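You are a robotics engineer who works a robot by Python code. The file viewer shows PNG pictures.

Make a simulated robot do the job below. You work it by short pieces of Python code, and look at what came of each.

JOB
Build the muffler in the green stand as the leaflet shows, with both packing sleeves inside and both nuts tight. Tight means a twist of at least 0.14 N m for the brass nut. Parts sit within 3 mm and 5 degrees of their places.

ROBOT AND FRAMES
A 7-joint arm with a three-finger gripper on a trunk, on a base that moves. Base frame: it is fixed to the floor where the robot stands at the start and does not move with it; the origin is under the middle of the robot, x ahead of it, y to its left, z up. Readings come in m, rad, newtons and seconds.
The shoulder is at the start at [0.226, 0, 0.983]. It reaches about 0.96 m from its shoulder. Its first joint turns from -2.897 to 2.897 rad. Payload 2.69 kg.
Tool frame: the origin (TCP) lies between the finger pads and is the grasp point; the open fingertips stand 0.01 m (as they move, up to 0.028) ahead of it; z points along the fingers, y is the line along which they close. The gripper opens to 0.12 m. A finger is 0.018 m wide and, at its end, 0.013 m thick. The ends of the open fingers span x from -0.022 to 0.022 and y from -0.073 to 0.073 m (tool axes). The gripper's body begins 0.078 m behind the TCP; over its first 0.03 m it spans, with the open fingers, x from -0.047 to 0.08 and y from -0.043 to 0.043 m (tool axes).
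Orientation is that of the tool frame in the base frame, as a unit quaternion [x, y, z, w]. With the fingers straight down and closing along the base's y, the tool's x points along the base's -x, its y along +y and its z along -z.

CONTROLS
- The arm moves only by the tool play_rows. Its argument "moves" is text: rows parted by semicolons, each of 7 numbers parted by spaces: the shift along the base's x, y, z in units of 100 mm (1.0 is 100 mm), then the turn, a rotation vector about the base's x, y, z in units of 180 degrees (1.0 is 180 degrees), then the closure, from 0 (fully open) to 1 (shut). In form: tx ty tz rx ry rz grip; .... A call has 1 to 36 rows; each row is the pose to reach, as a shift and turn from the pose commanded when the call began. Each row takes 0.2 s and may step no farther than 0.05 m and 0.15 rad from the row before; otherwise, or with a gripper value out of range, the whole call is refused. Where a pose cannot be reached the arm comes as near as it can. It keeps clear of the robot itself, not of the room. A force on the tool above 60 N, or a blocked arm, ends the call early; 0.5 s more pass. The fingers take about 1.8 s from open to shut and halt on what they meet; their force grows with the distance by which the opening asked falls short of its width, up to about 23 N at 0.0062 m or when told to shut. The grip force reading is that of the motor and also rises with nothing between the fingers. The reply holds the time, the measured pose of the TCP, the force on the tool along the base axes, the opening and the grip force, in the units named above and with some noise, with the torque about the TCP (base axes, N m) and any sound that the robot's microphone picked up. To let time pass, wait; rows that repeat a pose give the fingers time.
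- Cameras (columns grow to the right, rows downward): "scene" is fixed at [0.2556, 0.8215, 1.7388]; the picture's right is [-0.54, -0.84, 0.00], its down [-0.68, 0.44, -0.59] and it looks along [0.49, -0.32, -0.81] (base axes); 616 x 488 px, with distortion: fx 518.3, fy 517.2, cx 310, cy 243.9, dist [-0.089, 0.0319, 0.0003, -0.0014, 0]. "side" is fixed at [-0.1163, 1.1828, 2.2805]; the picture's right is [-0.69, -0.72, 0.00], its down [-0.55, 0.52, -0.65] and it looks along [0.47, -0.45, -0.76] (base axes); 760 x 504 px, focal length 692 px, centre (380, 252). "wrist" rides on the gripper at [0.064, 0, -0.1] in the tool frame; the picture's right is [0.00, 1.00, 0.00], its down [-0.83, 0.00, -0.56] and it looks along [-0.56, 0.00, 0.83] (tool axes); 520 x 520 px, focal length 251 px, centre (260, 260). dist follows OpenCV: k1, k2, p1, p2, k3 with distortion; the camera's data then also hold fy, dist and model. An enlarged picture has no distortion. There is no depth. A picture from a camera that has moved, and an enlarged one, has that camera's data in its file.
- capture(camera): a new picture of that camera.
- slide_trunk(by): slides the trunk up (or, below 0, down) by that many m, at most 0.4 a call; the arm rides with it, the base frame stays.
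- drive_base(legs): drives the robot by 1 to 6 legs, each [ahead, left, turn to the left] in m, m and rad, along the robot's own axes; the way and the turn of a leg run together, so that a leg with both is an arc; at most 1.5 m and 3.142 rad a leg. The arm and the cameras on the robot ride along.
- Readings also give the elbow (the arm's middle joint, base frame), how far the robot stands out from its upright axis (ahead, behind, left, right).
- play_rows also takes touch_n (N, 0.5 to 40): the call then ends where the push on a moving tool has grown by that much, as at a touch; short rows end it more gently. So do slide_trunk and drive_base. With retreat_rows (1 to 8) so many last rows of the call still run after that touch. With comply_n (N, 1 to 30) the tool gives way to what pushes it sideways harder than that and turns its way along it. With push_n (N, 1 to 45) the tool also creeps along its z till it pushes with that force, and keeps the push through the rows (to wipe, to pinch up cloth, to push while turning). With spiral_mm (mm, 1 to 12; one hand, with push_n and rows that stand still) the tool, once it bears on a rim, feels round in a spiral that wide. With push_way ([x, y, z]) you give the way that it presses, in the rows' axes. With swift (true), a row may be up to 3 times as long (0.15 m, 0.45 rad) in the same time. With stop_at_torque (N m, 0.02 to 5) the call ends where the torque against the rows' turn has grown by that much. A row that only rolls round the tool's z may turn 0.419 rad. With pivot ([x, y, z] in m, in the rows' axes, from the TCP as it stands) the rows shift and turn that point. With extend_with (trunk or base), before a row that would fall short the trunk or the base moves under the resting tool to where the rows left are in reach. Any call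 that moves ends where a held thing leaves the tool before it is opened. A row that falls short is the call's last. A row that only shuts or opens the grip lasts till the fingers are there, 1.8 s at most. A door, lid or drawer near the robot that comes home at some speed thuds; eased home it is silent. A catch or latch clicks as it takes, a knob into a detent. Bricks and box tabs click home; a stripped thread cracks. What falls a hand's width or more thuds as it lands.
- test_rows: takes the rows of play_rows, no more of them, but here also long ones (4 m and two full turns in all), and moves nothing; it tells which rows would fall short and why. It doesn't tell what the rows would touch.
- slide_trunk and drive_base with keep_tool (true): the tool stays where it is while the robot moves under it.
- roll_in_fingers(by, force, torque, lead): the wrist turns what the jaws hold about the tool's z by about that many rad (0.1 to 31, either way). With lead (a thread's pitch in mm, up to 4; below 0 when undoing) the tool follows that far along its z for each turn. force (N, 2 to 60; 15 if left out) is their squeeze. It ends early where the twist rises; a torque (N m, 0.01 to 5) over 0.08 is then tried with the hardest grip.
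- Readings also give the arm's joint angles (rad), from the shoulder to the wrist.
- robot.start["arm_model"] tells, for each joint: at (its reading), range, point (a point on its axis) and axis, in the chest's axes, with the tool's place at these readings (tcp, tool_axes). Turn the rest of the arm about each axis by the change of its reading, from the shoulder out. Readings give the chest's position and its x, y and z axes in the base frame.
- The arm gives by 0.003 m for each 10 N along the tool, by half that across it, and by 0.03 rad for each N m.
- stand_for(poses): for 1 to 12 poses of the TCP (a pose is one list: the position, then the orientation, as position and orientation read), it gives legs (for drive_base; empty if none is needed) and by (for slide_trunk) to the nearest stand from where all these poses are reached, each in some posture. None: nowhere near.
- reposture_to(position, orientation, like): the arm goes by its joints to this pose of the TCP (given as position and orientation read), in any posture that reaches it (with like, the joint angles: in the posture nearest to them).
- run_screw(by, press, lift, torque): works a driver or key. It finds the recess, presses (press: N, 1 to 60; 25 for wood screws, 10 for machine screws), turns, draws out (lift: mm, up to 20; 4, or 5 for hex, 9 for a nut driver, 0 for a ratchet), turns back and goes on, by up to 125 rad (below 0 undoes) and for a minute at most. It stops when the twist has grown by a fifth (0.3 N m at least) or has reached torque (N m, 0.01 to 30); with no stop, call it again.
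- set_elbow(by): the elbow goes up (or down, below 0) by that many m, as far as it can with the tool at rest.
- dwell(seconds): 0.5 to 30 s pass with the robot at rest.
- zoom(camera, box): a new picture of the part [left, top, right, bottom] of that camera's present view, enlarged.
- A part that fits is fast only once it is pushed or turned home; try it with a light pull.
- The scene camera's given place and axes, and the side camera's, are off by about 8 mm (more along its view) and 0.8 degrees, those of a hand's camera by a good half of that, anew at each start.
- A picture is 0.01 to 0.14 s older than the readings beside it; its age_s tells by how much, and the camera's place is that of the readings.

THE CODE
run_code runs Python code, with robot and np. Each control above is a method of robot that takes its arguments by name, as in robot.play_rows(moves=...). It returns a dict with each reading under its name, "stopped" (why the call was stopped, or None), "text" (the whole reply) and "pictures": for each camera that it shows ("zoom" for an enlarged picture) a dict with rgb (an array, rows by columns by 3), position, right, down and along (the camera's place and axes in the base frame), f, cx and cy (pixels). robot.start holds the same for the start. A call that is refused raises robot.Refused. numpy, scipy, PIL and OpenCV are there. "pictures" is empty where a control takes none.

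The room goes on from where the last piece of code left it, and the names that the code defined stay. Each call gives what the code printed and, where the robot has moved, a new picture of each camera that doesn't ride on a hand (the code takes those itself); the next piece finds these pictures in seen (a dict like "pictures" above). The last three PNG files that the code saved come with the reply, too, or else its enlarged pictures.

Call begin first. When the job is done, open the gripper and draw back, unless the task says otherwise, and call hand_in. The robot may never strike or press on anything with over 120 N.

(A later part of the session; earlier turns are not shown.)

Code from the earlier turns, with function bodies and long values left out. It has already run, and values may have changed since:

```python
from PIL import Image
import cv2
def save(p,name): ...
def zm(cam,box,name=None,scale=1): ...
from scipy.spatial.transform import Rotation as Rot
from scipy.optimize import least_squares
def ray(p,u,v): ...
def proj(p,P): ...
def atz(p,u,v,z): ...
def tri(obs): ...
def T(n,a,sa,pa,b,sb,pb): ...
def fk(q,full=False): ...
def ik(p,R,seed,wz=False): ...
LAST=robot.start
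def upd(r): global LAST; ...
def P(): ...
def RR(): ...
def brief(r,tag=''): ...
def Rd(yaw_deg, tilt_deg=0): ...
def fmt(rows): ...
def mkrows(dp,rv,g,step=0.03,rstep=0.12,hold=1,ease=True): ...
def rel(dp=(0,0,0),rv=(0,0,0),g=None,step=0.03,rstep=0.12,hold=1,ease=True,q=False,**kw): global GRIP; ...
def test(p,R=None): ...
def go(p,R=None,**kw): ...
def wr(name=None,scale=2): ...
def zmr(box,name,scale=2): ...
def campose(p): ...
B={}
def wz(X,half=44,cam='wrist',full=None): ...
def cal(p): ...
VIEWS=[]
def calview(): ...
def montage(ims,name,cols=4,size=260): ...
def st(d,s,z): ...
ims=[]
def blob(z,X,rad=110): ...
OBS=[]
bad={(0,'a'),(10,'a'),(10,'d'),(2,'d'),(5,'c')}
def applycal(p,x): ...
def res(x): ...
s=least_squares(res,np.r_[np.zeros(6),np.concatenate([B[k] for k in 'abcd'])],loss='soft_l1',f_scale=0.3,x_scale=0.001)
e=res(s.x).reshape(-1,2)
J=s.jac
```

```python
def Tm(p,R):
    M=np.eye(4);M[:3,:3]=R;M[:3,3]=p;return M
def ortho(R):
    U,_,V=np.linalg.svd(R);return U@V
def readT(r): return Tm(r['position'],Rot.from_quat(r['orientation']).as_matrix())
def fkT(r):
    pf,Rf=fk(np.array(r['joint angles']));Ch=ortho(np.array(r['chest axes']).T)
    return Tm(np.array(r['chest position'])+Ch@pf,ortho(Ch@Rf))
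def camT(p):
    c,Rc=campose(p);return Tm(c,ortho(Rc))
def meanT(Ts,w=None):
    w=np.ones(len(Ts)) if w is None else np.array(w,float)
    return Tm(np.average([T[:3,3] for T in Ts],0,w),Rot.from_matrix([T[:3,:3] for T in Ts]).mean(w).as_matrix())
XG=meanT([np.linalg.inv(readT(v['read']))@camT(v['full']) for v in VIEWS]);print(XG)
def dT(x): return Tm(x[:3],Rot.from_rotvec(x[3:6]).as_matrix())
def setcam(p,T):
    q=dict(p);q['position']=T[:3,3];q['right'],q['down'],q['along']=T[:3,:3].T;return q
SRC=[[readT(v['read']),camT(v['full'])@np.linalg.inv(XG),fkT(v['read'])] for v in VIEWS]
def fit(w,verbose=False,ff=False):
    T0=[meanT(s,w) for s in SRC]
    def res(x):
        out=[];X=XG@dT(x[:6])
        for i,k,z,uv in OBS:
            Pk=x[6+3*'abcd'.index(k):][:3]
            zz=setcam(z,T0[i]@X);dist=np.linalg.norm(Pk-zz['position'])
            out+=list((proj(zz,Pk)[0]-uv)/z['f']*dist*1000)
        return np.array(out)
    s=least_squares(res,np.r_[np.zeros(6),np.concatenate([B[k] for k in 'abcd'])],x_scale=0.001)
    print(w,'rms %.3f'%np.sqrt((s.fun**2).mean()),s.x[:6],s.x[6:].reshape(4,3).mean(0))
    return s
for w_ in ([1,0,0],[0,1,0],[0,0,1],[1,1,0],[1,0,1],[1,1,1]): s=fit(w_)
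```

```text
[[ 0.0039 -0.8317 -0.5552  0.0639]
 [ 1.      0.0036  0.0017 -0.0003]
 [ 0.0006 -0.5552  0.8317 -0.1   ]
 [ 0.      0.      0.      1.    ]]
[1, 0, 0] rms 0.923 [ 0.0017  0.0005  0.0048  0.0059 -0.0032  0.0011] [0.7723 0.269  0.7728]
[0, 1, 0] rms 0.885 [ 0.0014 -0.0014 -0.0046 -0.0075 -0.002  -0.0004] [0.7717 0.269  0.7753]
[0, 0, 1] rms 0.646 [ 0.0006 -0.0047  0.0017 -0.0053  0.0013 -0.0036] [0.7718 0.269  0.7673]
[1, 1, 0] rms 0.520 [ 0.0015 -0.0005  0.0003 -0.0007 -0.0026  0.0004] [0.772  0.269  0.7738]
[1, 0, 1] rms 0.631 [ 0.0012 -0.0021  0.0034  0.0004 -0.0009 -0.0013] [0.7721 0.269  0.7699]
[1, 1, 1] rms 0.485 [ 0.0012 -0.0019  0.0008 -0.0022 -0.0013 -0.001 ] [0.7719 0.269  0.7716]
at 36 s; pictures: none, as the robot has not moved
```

```python
s=fit([1,1,1]);XT=XG@dT(s.x[:6])
for j,k in enumerate('abcd'): B[k]=s.x[6+3*j:9+3*j]
print(B);SC=np.mean(list(B.values()),0)
v_=(B['a']-B['d']+B['b']-B['c'])/2;print('len',np.linalg.norm(v_),'stand yaw',np.degrees(np.arctan2(-v_[0],v_[1])),np.linalg.norm(B['a']-B['b']))
def toolT(p=None):
    Ts=[readT(LAST),fkT(LAST)]
    if p is not None: Ts.append(camT(p)@np.linalg.inv(XG))
    return meanT(Ts)
def snap(name=None,scale=2):
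    p=robot.capture(camera='wrist')['pictures']['wrist']
    T=toolT(p);q=setcam(p,T@XT);q['T']=T;q['raw']=p;q['read']=LAST
    if name: show(q,name,scale)
    return q
def show(p,name,scale=2,curves=(),pts=()):
    im=Image.fromarray(np.asarray(p['rgb']).astype(np.uint8));im=np.array(im.resize((int(im.width*scale),int(im.height*scale)),Image.LANCZOS))
    for c in curves:
        for u,v in proj(p,c)*scale:
            if abs(u)<1e4 and abs(v)<1e4: cv2.circle(im,(int(round((u-.5)*16)),int(round((v-.5)*16))),14,(0,255,255),-1,cv2.LINE_AA,4)
    for X in pts:
        u,v=proj(p,X)[0]*scale;cv2.drawMarker(im,(int(u),int(v)),(255,0,0),cv2.MARKER_CROSS,12,1)
    if name: Image.fromarray(im).save(name)
    return im
def zbox(f,box):
    z=robot.zoom(camera='wrist',box=[int(round(b)) for b in box])['pictures']['zoom']
    q=setcam(z,f['T']@XT);q['T']=f['T'];return q
def zat(f,X,size=None,half=None):
    u,v=proj(f,X)[0]
    if half is None: half=max(43,size/2*f['f']/((X-f['position'])@f['along']))
    half=min(half,260)
    u=min(max(u,half),520-half);v=min(max(v,half),520-half)
    return zbox(f,[u-half,v-half,u+half,v+half])
def circ(c,r,n=48,a0=0,a1=2*np.pi):
    a=np.linspace(a0,a1,n,endpoint=False);return np.array(c)+r*np.stack([np.cos(a),np.sin(a),0*a],1)
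r=go(st(-0.02,0,1.12),Rd(16));
r=go([0.66,0.52,1.12],Rd(16));print(r['elbow'])
V1=snap('a.png')
V1z=dict(cap=zat(V1,np.array([0.625,0.643,0.85]),0.3),wool=zat(V1,np.array([0.655,0.47,0.93]),0.12),nuts=zat(V1,np.array([0.76,0.505,0.78]),0.1),shell=zat(V1,np.array([0.9,0.5,0.94]),0.14))
```

```text
[1, 1, 1] rms 0.485 [ 0.0012 -0.0019  0.0008 -0.0022 -0.0013 -0.001 ] [0.7719 0.269  0.7716]
{'a': array([0.7917, 0.3852, 0.7713]), 'b': array([0.6934, 0.3569, 0.7721]), 'c': array([0.752 , 0.1529, 0.7717]), 'd': array([0.8506, 0.181 , 0.7711])}
len 0.2123513462968134 stand yaw 16.048867673856822 0.10228803764534433
 t 37.4 p [0.7522, 0.262, 1.1216] yaw 16.1 z [-0.002 -0.    -1.   ] F [-0.2, -1.6, -0.2] M [0.03, 0.02, -0.02] gap 0.1201 gf 0.0 stop: None
 t 40.4 p [0.6615, 0.5191, 1.1188] yaw 15.9 z [ 0.001  0.004 -1.   ] F [0.1, 0.8, -0.1] M [-0.03, 0.02, 0.03] gap 0.1201 gf 0.0 stop: None
[0.3928, 0.7024, 1.188]
at 40 s; pictures: scene, side, a.png
```

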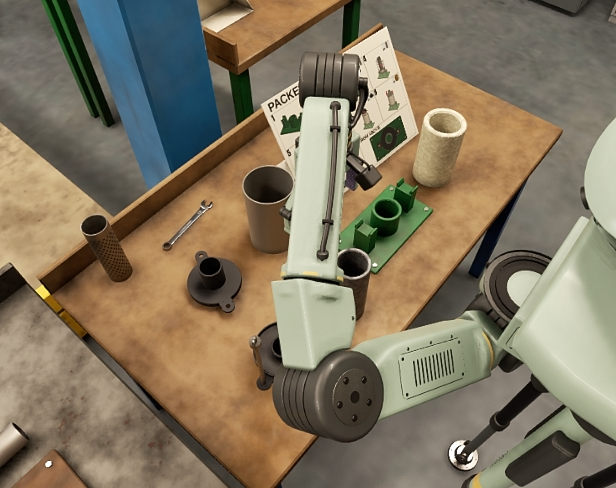

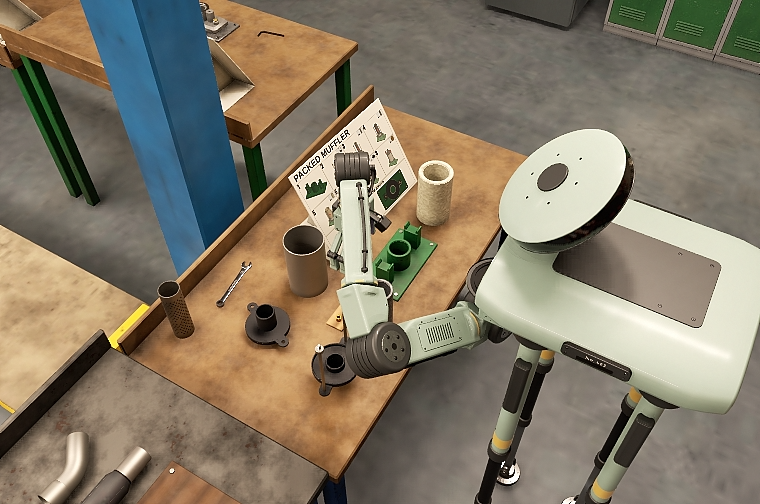

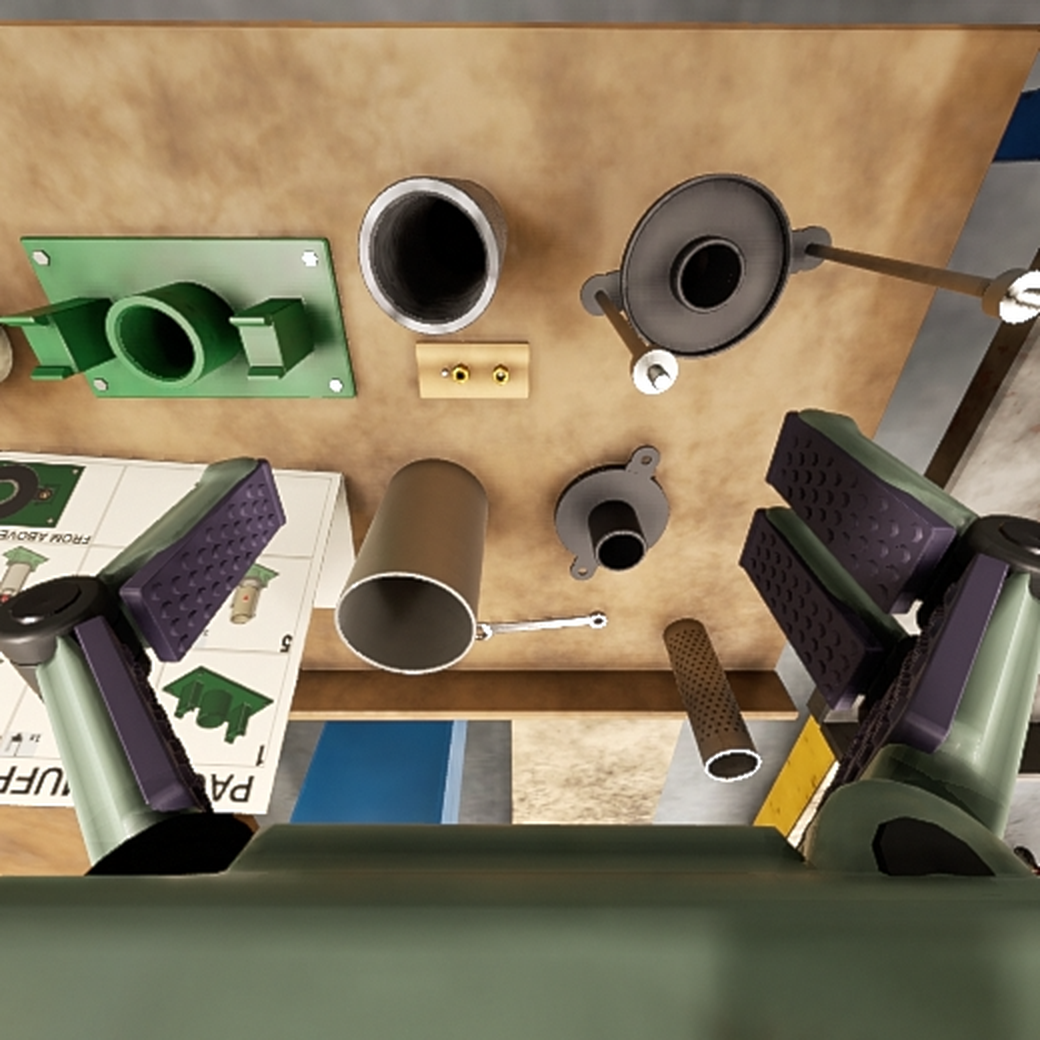

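```python
def survey():
    f=snap();d=dict(f=f)
    for k,(X,sz) in dict(cap=([0.625,0.643,0.83],0.2),rod1=([0.655,0.575,1.0],0.05),rod2=([0.59,0.70,1.0],0.05),wool=([0.655,0.47,0.93],0.1),nuts=([0.76,0.505,0.78],0.1),shell=([0.9,0.5,0.94],0.14),top=([0.85,0.68,0.8],0.2),perf=([1.0,0.84,0.94],0.08)).items():
        X=np.array(X);u,v=proj(f,X)[0]
        if (X-f['position'])@f['along']>0.02 and 0<u<520 and 0<v<420: d[k]=zat(f,X,sz)
    return d
SV=[survey()]
r=go([0.61,0.64,1.12],Rd(25));print(r['elbow']);SV.append(survey());show(SV[-1]['f'],'a.png')
r=go([0.78,0.62,1.12],Rd(25));print(r['elbow']);SV.append(survey());show(SV[-1]['f'],'b.png')
r=go([0.72,0.60,1.12],Rd(-150));print(r['elbow']);SV.append(survey());show(SV[-1]['f'],'c.png')
```

```text
t 42.4 p [0.6101, 0.6411, 1.1181] yaw 24.8 z [-0.    -0.008 -1.   ] F [-0.7, -0.7, -0.3] M [-0.02, 0.0, -0.04] gap 0.1201 gf 0.1 stop: None
[0.3007, 0.7002, 1.1797]
 t 44.6 p [0.7798, 0.6193, 1.1199] yaw 25.1 z [ 0.001  0.004 -1.   ] F [0.2, -0.7, 0.2] M [0.02, -0.02, 0.02] gap 0.1201 gf 0.1 stop: None
[0.4569, 0.6846, 1.2057]
 t 50.5 p [0.7191, 0.602, 1.1204] yaw -149.9 z [ 0.004 -0.001 -1.   ] F [0.5, -0.2, -1.1] M [0.0, -0.03, 0.01] gap 0.1201 gf 0.1 stop: None
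[0.4163, 0.7028, 1.1828]
at 51 s; pictures: scene, side, a.png, b.png, c.png
```

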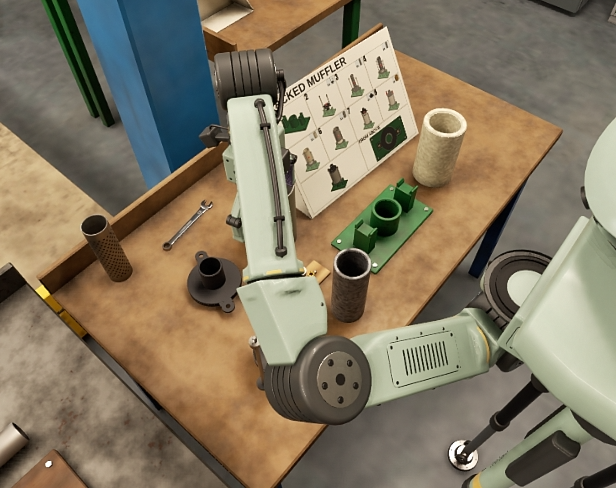

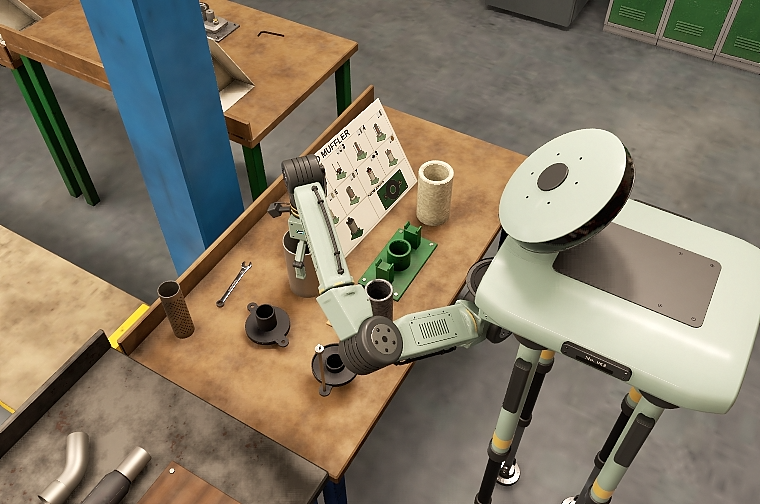

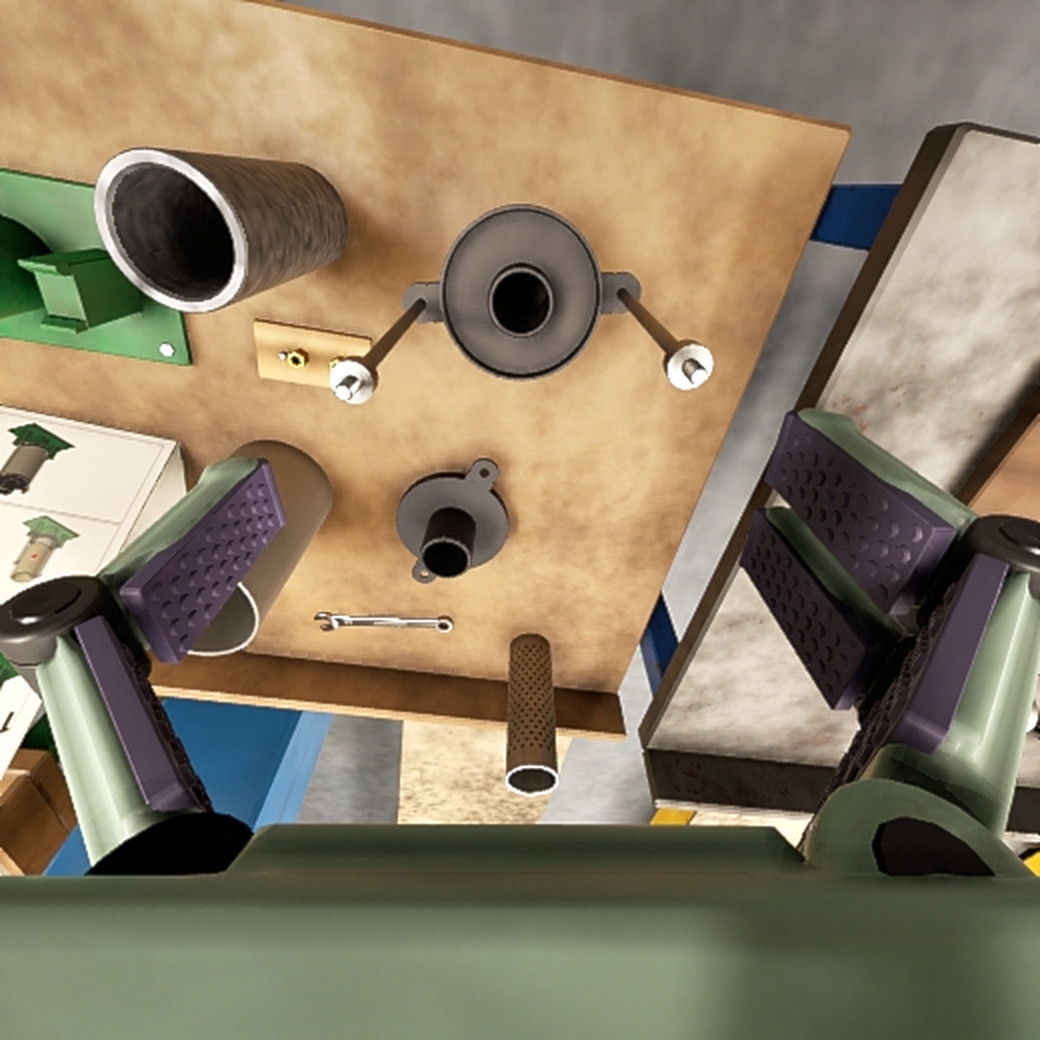

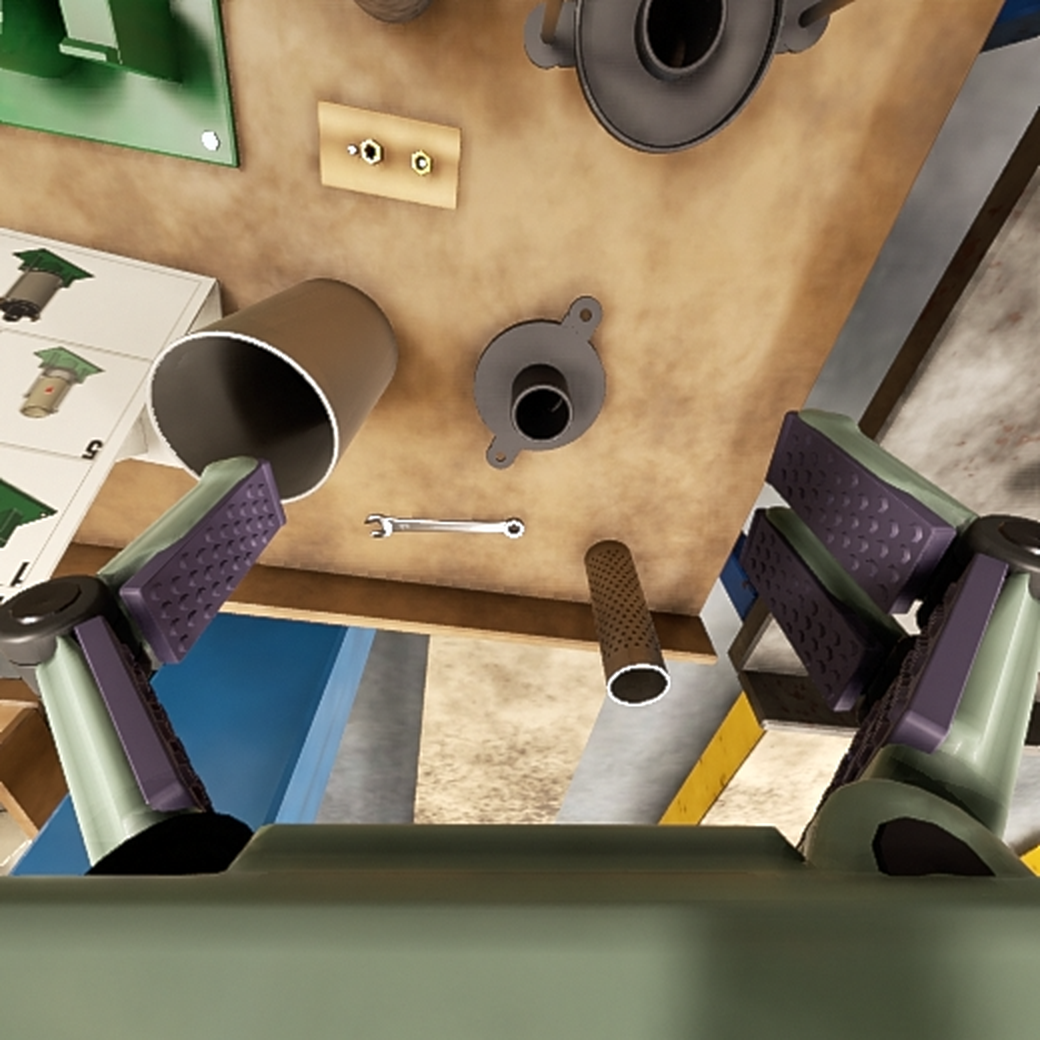

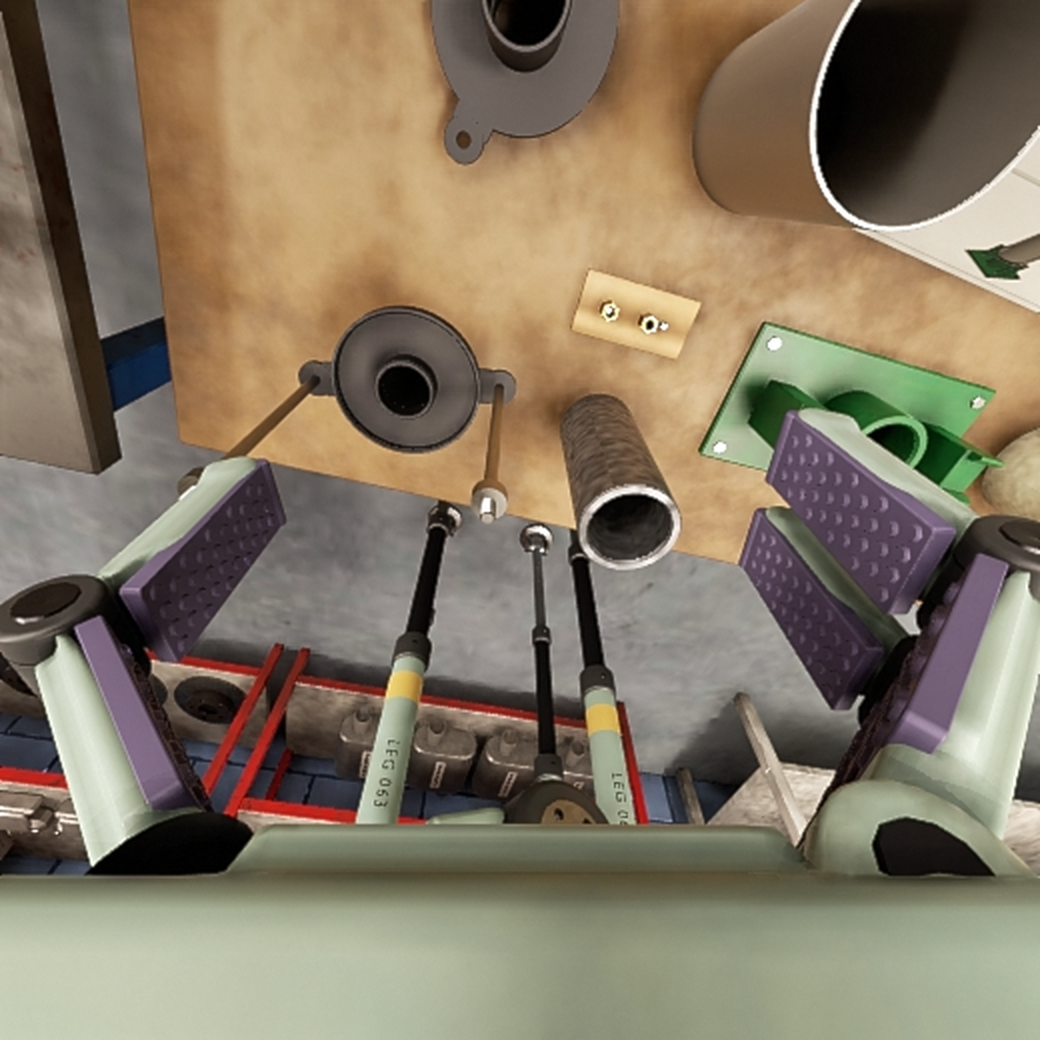

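```python
F=[s_['f'] for s_ in SV]
def t4(n,*px):
    X,e=tri([(f,p[0]/2,p[1]/2) for f,p in zip(F,px) if p is not None]);print(n,X,e);return X
rod1=t4('rod1 tip',(661,381),(342,390),None,(487,516))
rod2=t4('rod2 tip',None,(698,376),None,None) if False else None
t4('rod1 base',(601,295),(421,304),(549,35),(499,386))
t4('rod2 base',(810,249),(622,292),(806,15),(315,379))
t4('spig',(711,278),(521,304),(682,25),(404,390))
t4('rim',(706,264),(521,291),None,(406,380))
t4('wool',(429,255),(171,229),None,(629,527))
t4('shell',(408,622),None,(245,415),None)
t4('top',(619,551),(446,556),(541,413),None)
t4('h1',(646,460),(484,470),(586,315),(464,139))
t4('h2',(581,570),(423,575),(500,457),None)
t4('perf',(732,765),(531,779),(638,684),None)
t4('nut1',(459,373),(297,359),(371,151),(649,325))
t4('nut2',(501,376),None,(421,162),(610,311))
t4('boardc',(416,342),(254,320),(319,101),(678,358))
show(SV[0]['cap'],'a.png');show(SV[1]['cap'],'b.png');show(SV[3]['cap'],'c.png')
```

```text
rod1 tip [0.6486 0.5777 1.0096] [0.0011, 0.0014, 0.0008]
rod1 base [0.6488 0.5785 0.8178] [0.0012, 0.0016, 0.0008, 0.0014]
rod2 base [0.5789 0.7088 0.8177] [0.0009, 0.0014, 0.0015, 0.0017]
spig [0.6151 0.644  0.8349] [0.0013, 0.0012, 0.0009, 0.0001]
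rim [0.6105 0.645  0.8074] [0.0032, 0.004, 0.0024]
wool [0.6416 0.4657 0.9288] [0.0016, 0.0021, 0.0012]
shell [0.8871 0.4981 0.9446] [0.0004, 0.0004]
top [0.8521 0.6748 0.8339] [0.0013, 0.0014, 0.0001]
h1 [0.7788 0.6809 0.7793] [0.0017, 0.0025, 0.0011, 0.0012]
h2 [0.9265 0.669  0.7819] [0.0014, 0.0013, 0.0013]
perf [0.9989 0.8365 0.9395] [0.0003, 0.0012, 0.0009]
nut1 [0.7473 0.4904 0.7779] [0.0003, 0.0003, 0.0007, 0.0004]
nut2 [0.739  0.5257 0.78  ] [0.0008, 0.0006, 0.0006]
boardc [0.7363 0.4466 0.7638] [0.0015, 0.0007, 0.0006, 0.0011]
at 51 s; pictures: a.png, b.png, c.png
```

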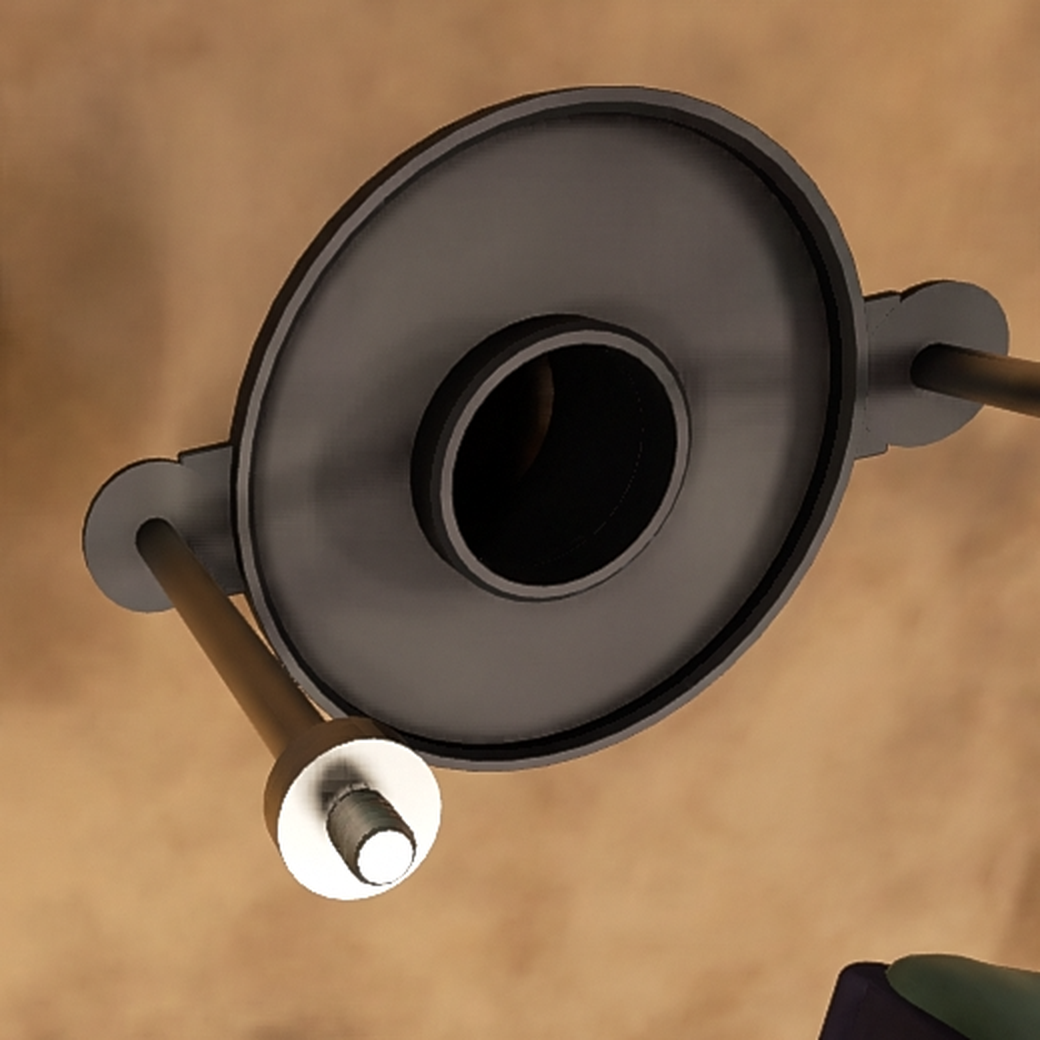

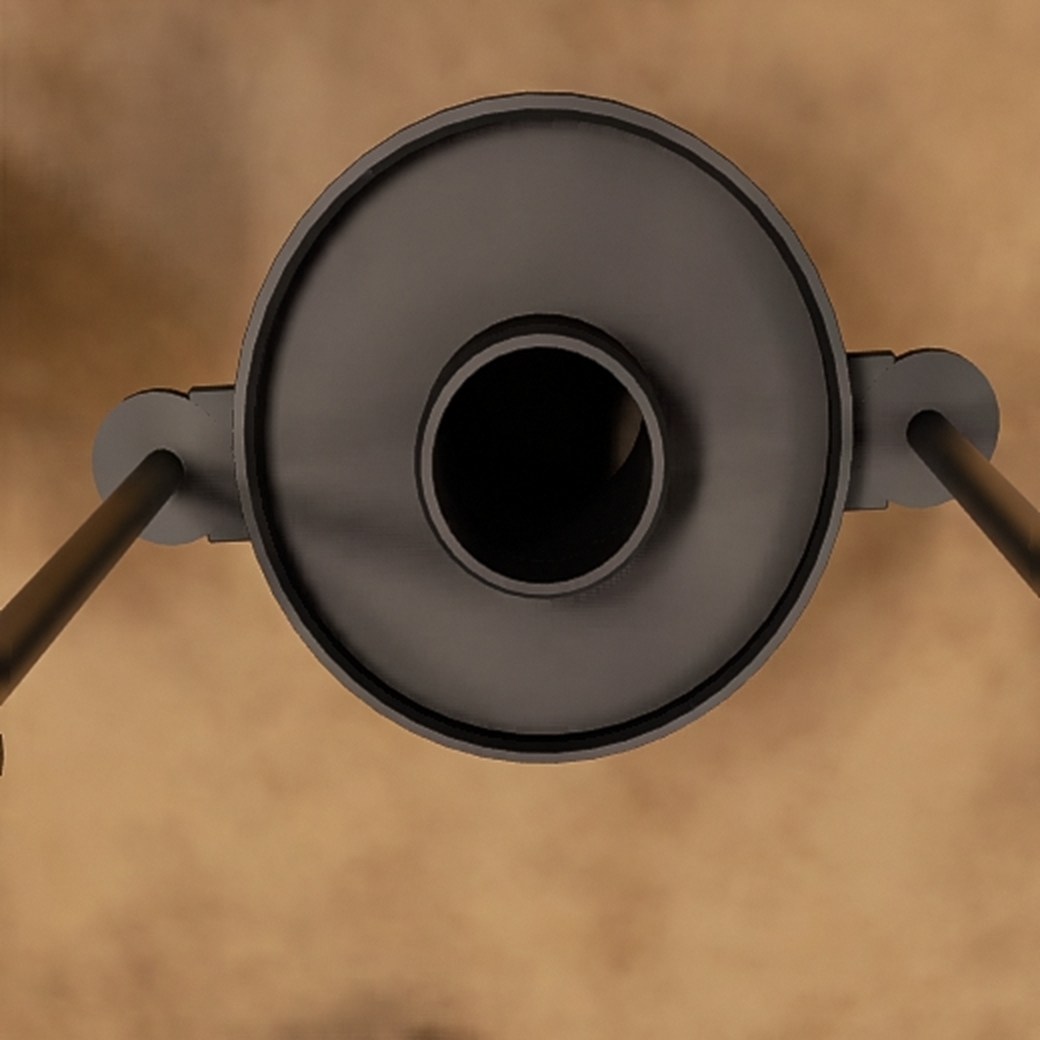

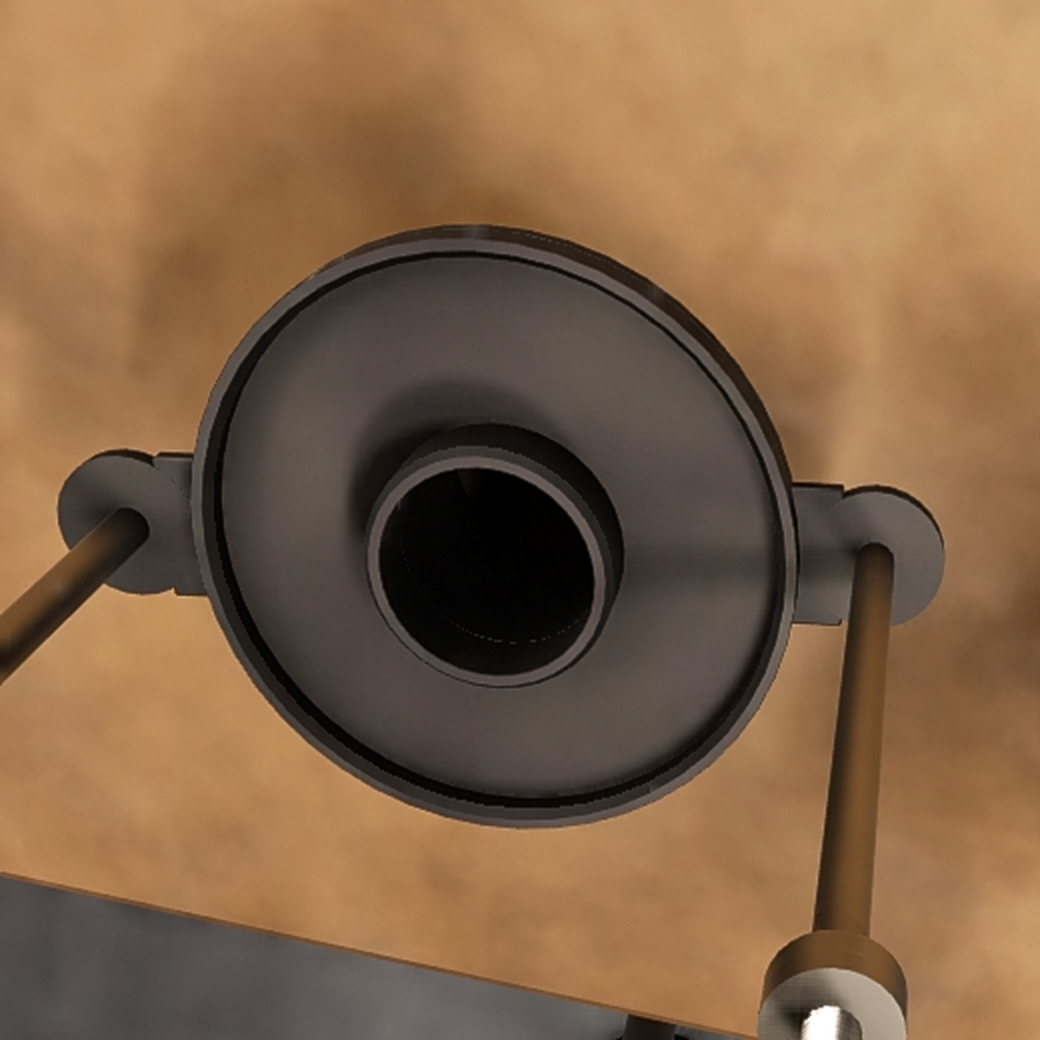

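```python
from scipy.ndimage import map_coordinates,gaussian_filter,gaussian_filter1d
def edges(v,c,r,pol,w=0.002,n=90,arc=(0,360),chan=None,axes=None,minq=0.25):
    im=np.asarray(v['rgb']).astype(float)
    g=np.log(8+im.mean(2)) if chan is None else chan(im)
    g=gaussian_filter(g,0.8)
    ex,ey=(np.array([1.,0,0]),np.array([0,1.,0])) if axes is None else axes
    out=[];S=[]
    for a in np.radians(np.linspace(arc[0],arc[1],n,endpoint=False)):
        d=np.cos(a)*ex+np.sin(a)*ey;t=np.linspace(-w,w,61)
        uv=proj(v,np.array(c)+(r+t)[:,None]*d)
        if uv.min()<2 or uv[:,0].max()>g.shape[1]-2 or uv[:,1].max()>g.shape[0]-2: continue
        pr=map_coordinates(g,[uv[:,1]-.5,uv[:,0]-.5],order=1)
        gr=np.gradient(gaussian_filter1d(pr,1.0,mode='nearest'))
        gr=gr*pol if pol else np.abs(gr)
        i=np.argmax(gr)
        if i in (0,60): continue
        out.append(uv[i]);S.append(gr[i])
    if not out: return np.zeros((0,2))
    S=np.array(S);return np.array(out)[S>minq*np.median(S)]
def back(v,uv,z):
    d=np.array(v['along'])+((uv[:,:1]-v['cx'])/v['f'])*np.array(v['right'])+((uv[:,1:]-v['cy'])/v['f'])*np.array(v['down'])
    return v['position']+d*((z-v['position'][2])/d[:,2:3])
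def circfit(obs,c,r,fixz=False,fixr=False):
    def res(x):
        z=c[2] if fixz else x[2];rr=r if fixr else x[3]
        return np.concatenate([(np.linalg.norm(back(v,uv,z)[:,:2]-x[:2],axis=1)-rr)*1000 for v,uv in obs if len(uv)]+[1e-3*(x-np.r_[c,r])])
    s=least_squares(res,np.r_[c,r],loss='cauchy',f_scale=0.25,x_scale=0.001)
    x=s.x.copy()
    if fixz:x[2]=c[2]
    if fixr:x[3]=r
    return x[:3],x[3],np.median(np.abs(s.fun))
def fitc(views,c,r,pol,ws=(0.003,0.0015,0.0008),name='',fixz=False,fixr=False,q=False,**kw):
    c=np.array(c,float);obs=[];per=[]
    for v in views:
        cc,rr=c.copy(),r
        for w in ws:
            uv=edges(v,cc,rr,pol,w,**kw)
            if len(uv)<6: break
            cc,rr,e=circfit([(v,uv)],cc,rr,True,fixr)
        if len(uv)>=6: obs.append((v,uv));per.append((np.round(cc[:2],4).tolist(),round(2000*rr,1),round(e,2),len(uv)))
    c2,r2,e=circfit(obs,c,r,fixz or len(obs)<2,fixr)
    if not q: print(name,'c',c2,'D %.1f'%(2000*r2),'e %.2f'%e,[(a,float(b),float(c_),d) for a,b,c_,d in per])
    return c2,r2
caps=[SV[i]['cap'] for i in (0,1,3)]
cs,rs=fitc(caps,[0.614,0.644,0.835],0.0195,+1,name='spig in')
cr,rr_=fitc(caps,[0.614,0.644,0.825],0.0585,+1,name='rim out',chan=lambda im:(im[...,0]-im[...,2])/(im.sum(2)+30))
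cr2,rr2=fitc(caps,cr,rr_-0.003,+1,ws=(0.0015,0.001,0.0008),name='rim in')
cw,rw=fitc([SV[i]['wool'] for i in (0,1,3)],[0.6416,0.4657,0.935],0.035,-1,name='wool out')
cw2,rw2=fitc([SV[i]['wool'] for i in (0,1,3)],[0.6416,0.4657,0.935],0.028,+1,name='wool in')
csh,rsh=fitc([SV[i]['shell'] for i in (0,2)],[0.8871,0.4981,0.9446],0.053,-1,name='shell out')
csh2,rsh2=fitc([SV[i]['shell'] for i in (0,2)],[0.8871,0.4981,0.9446],0.051,+1,name='shell in')
cp,rp=fitc([SV[i]['perf'] for i in (0,1,2)],[0.9989,0.8365,0.9395],0.025,-1,name='perf out')
cp2,rp2=fitc([SV[i]['perf'] for i in (0,1,2)],[0.9989,0.8365,0.9395],0.023,+1,name='perf in')
ims=[show(v,None,1,[circ(cs,rs),circ(cr,rr_),circ(cr2,rr2)]) for v in caps]+[show(SV[i]['wool'],None,1,[circ(cw,rw),circ(cw2,rw2)]) for i in (0,1,3)]
montage(ims,'a.png',3,520)
ims=[show(SV[i]['shell'],None,1,[circ(csh,rsh),circ(csh2,rsh2)]) for i in (0,2)]+[show(SV[i]['perf'],None,1,[circ(cp,rp),circ(cp2,rp2)]) for i in (0,2)]+[SV[i]['top']['rgb'] for i in (0,2)]
montage(ims,'b.png',3,520)
```

```text
spig in c [0.6144 0.6435 0.836 ] D 40.9 e 0.38 [([0.6142, 0.645], 41.0, 0.05, 90), ([0.6143, 0.6427], 41.0, 0.04, 90), ([0.614, 0.6435], 41.0, 0.05, 90)]
rim out c [0.6145 0.6435 0.8252] D 117.5 e 0.33 [([0.6142, 0.6446], 117.8, 0.06, 79), ([0.6142, 0.6427], 117.5, 0.06, 83), ([0.6144, 0.6435], 117.6, 0.07, 82)]
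rim in c [0.6144 0.644  0.8225] D 112.1 e 0.29 [([0.6143, 0.6433], 111.0, 0.17, 90), ([0.6139, 0.6436], 111.9, 0.21, 88), ([0.6157, 0.6435], 110.9, 0.18, 90)]
wool out c [0.6436 0.4681 0.9354] D 69.0 e 0.22 [([0.6433, 0.4686], 69.2, 0.04, 73), ([0.6432, 0.4671], 69.3, 0.05, 72), ([0.6435, 0.4679], 69.1, 0.05, 90)]
wool in c [0.6432 0.4677 0.9355] D 58.7 e 0.44 [([0.6433, 0.4676], 58.4, 0.2, 76), ([0.6423, 0.4685], 56.1, 0.03, 83), ([0.6434, 0.4677], 59.9, 0.06, 84)]
shell out c [0.8897 0.4981 0.9468] D 106.1 e 0.37 [([0.8921, 0.4979], 107.0, 0.23, 90), ([0.8904, 0.4993], 106.0, 0.38, 75)]
shell in c [0.8825 0.498  0.9528] D 98.0 e 0.34 [([0.8914, 0.4978], 100.9, 0.1, 90), ([0.8864, 0.4987], 100.9, 0.35, 75)]
perf out c [1.0046 0.8419 0.9367] D 54.2 e 0.30 [([1.0007, 0.8385], 53.6, 0.19, 90), ([0.9998, 0.8375], 53.7, 0.18, 90), ([1.0018, 0.8396], 53.6, 0.09, 90)]
perf in c [1.0043 0.8412 0.9366] D 48.7 e 0.54 [([1.0001, 0.8378], 48.1, 0.22, 88), ([0.9991, 0.8372], 48.0, 0.23, 90), ([1.002, 0.8397], 50.0, 0.06, 83)]
at 51 s; pictures: a.png, b.png
```

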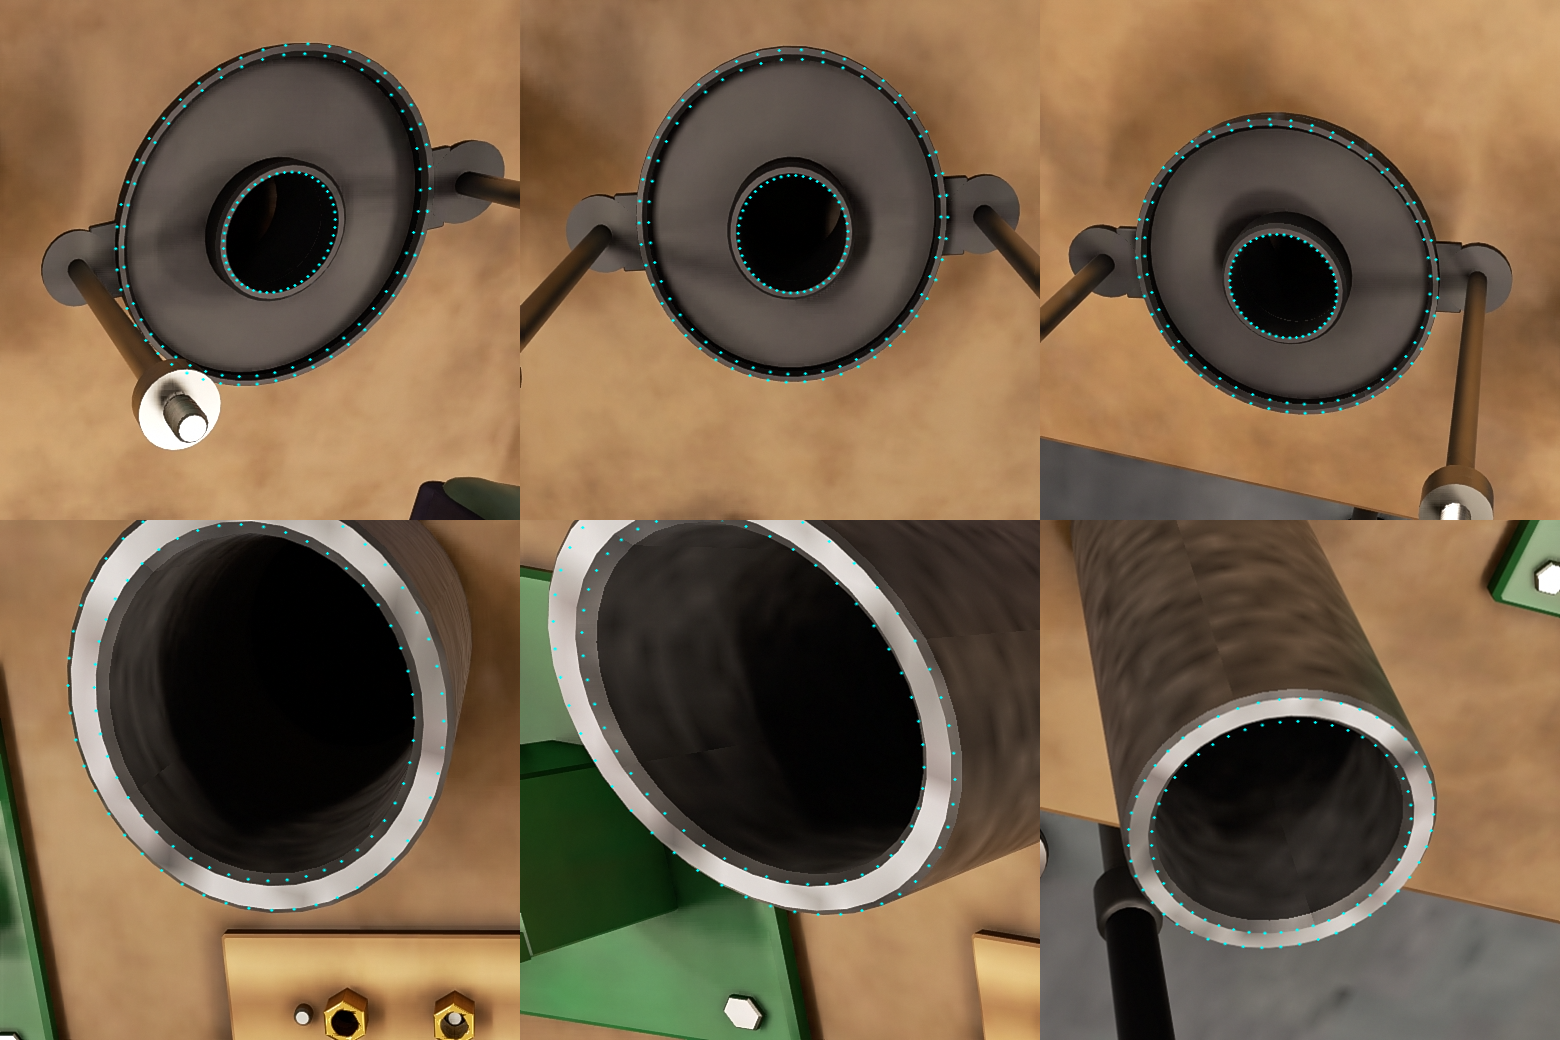

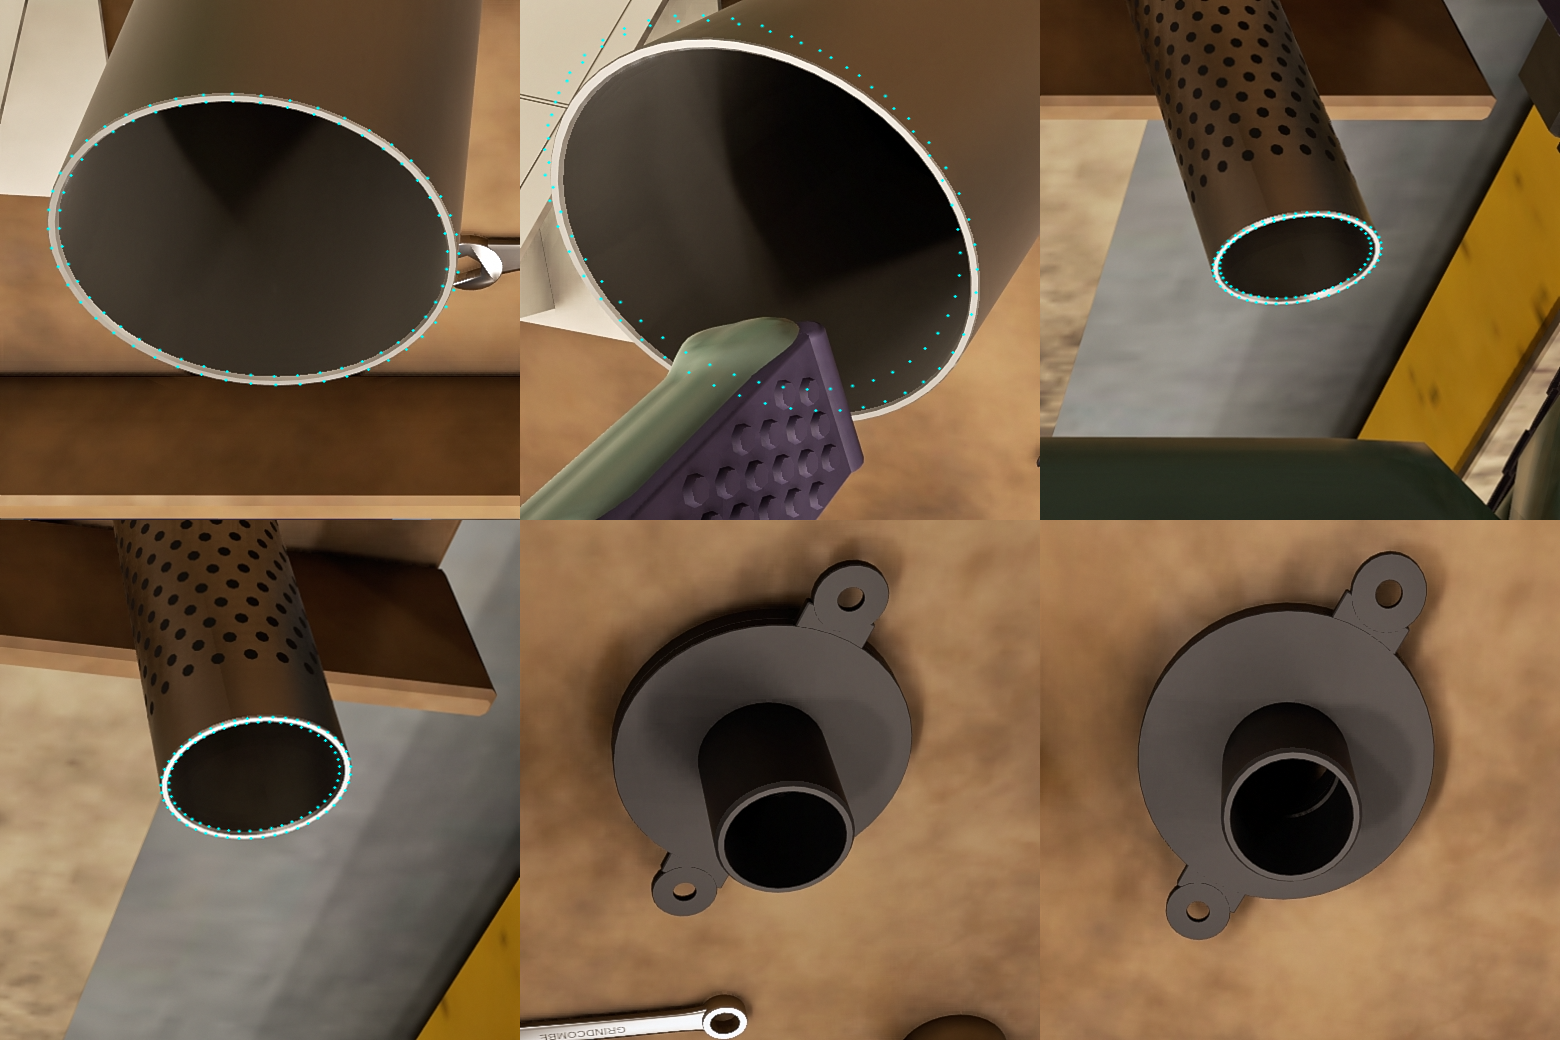

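```python
TH=np.radians(16.05)
eD=np.array([np.cos(TH),np.sin(TH),0]);eS=np.array([-np.sin(TH),np.cos(TH),0])
SS=[]
for (d,s_,z,yaw) in [(0.02,0.0,1.06,-164),(0.0,-0.04,1.04,-74),(-0.02,0.0,1.02,16)]:
    if not SS: go(st(0.02,0.1,1.12),Rd(-164))
    go(st(d,s_,z),Rd(yaw));f=snap()
    SS.append(dict(f=f,st=zat(f,st(0,0,0.82),0.22),so=zat(f,st(0,0,0.82),0.09),pale=zat(f,np.array([0.86,0.05,0.935]),0.16),b={k:zat(f,B[k],0.03) for k in 'abcd'}))
for i,n in enumerate('abc'): show(SS[i]['st'],n+'.png')
```

```text
t 52.9 p [0.763, 0.3683, 1.1211] yaw -164.1 z [-0.005  0.003 -1.   ] F [-0.4, 0.3, -0.9] M [-0.03, 0.02, 0.01] gap 0.1201 gf 0.1 stop: None
 t 54.5 p [0.7909, 0.2763, 1.0595] yaw -163.9 z [ 0.  0. -1.] F [0.4, 0.1, 0.4] M [0.03, -0.01, -0.01] gap 0.1201 gf 0.1 stop: None
 t 58.1 p [0.7843, 0.2296, 1.0389] yaw -74.2 z [ 0.004 -0.001 -1.   ] F [0.5, 0.2, -0.2] M [0.02, 0.02, 0.0] gap 0.1201 gf 0.1 stop: None
 t 61.7 p [0.7535, 0.2652, 1.0221] yaw 16.1 z [ 0.004 -0.001 -1.   ] F [0.2, -0.5, 0.7] M [0.0, -0.01, 0.0] gap 0.1201 gf 0.0 stop: None
at 62 s; pictures: scene, side, a.png, b.png, c.png
```

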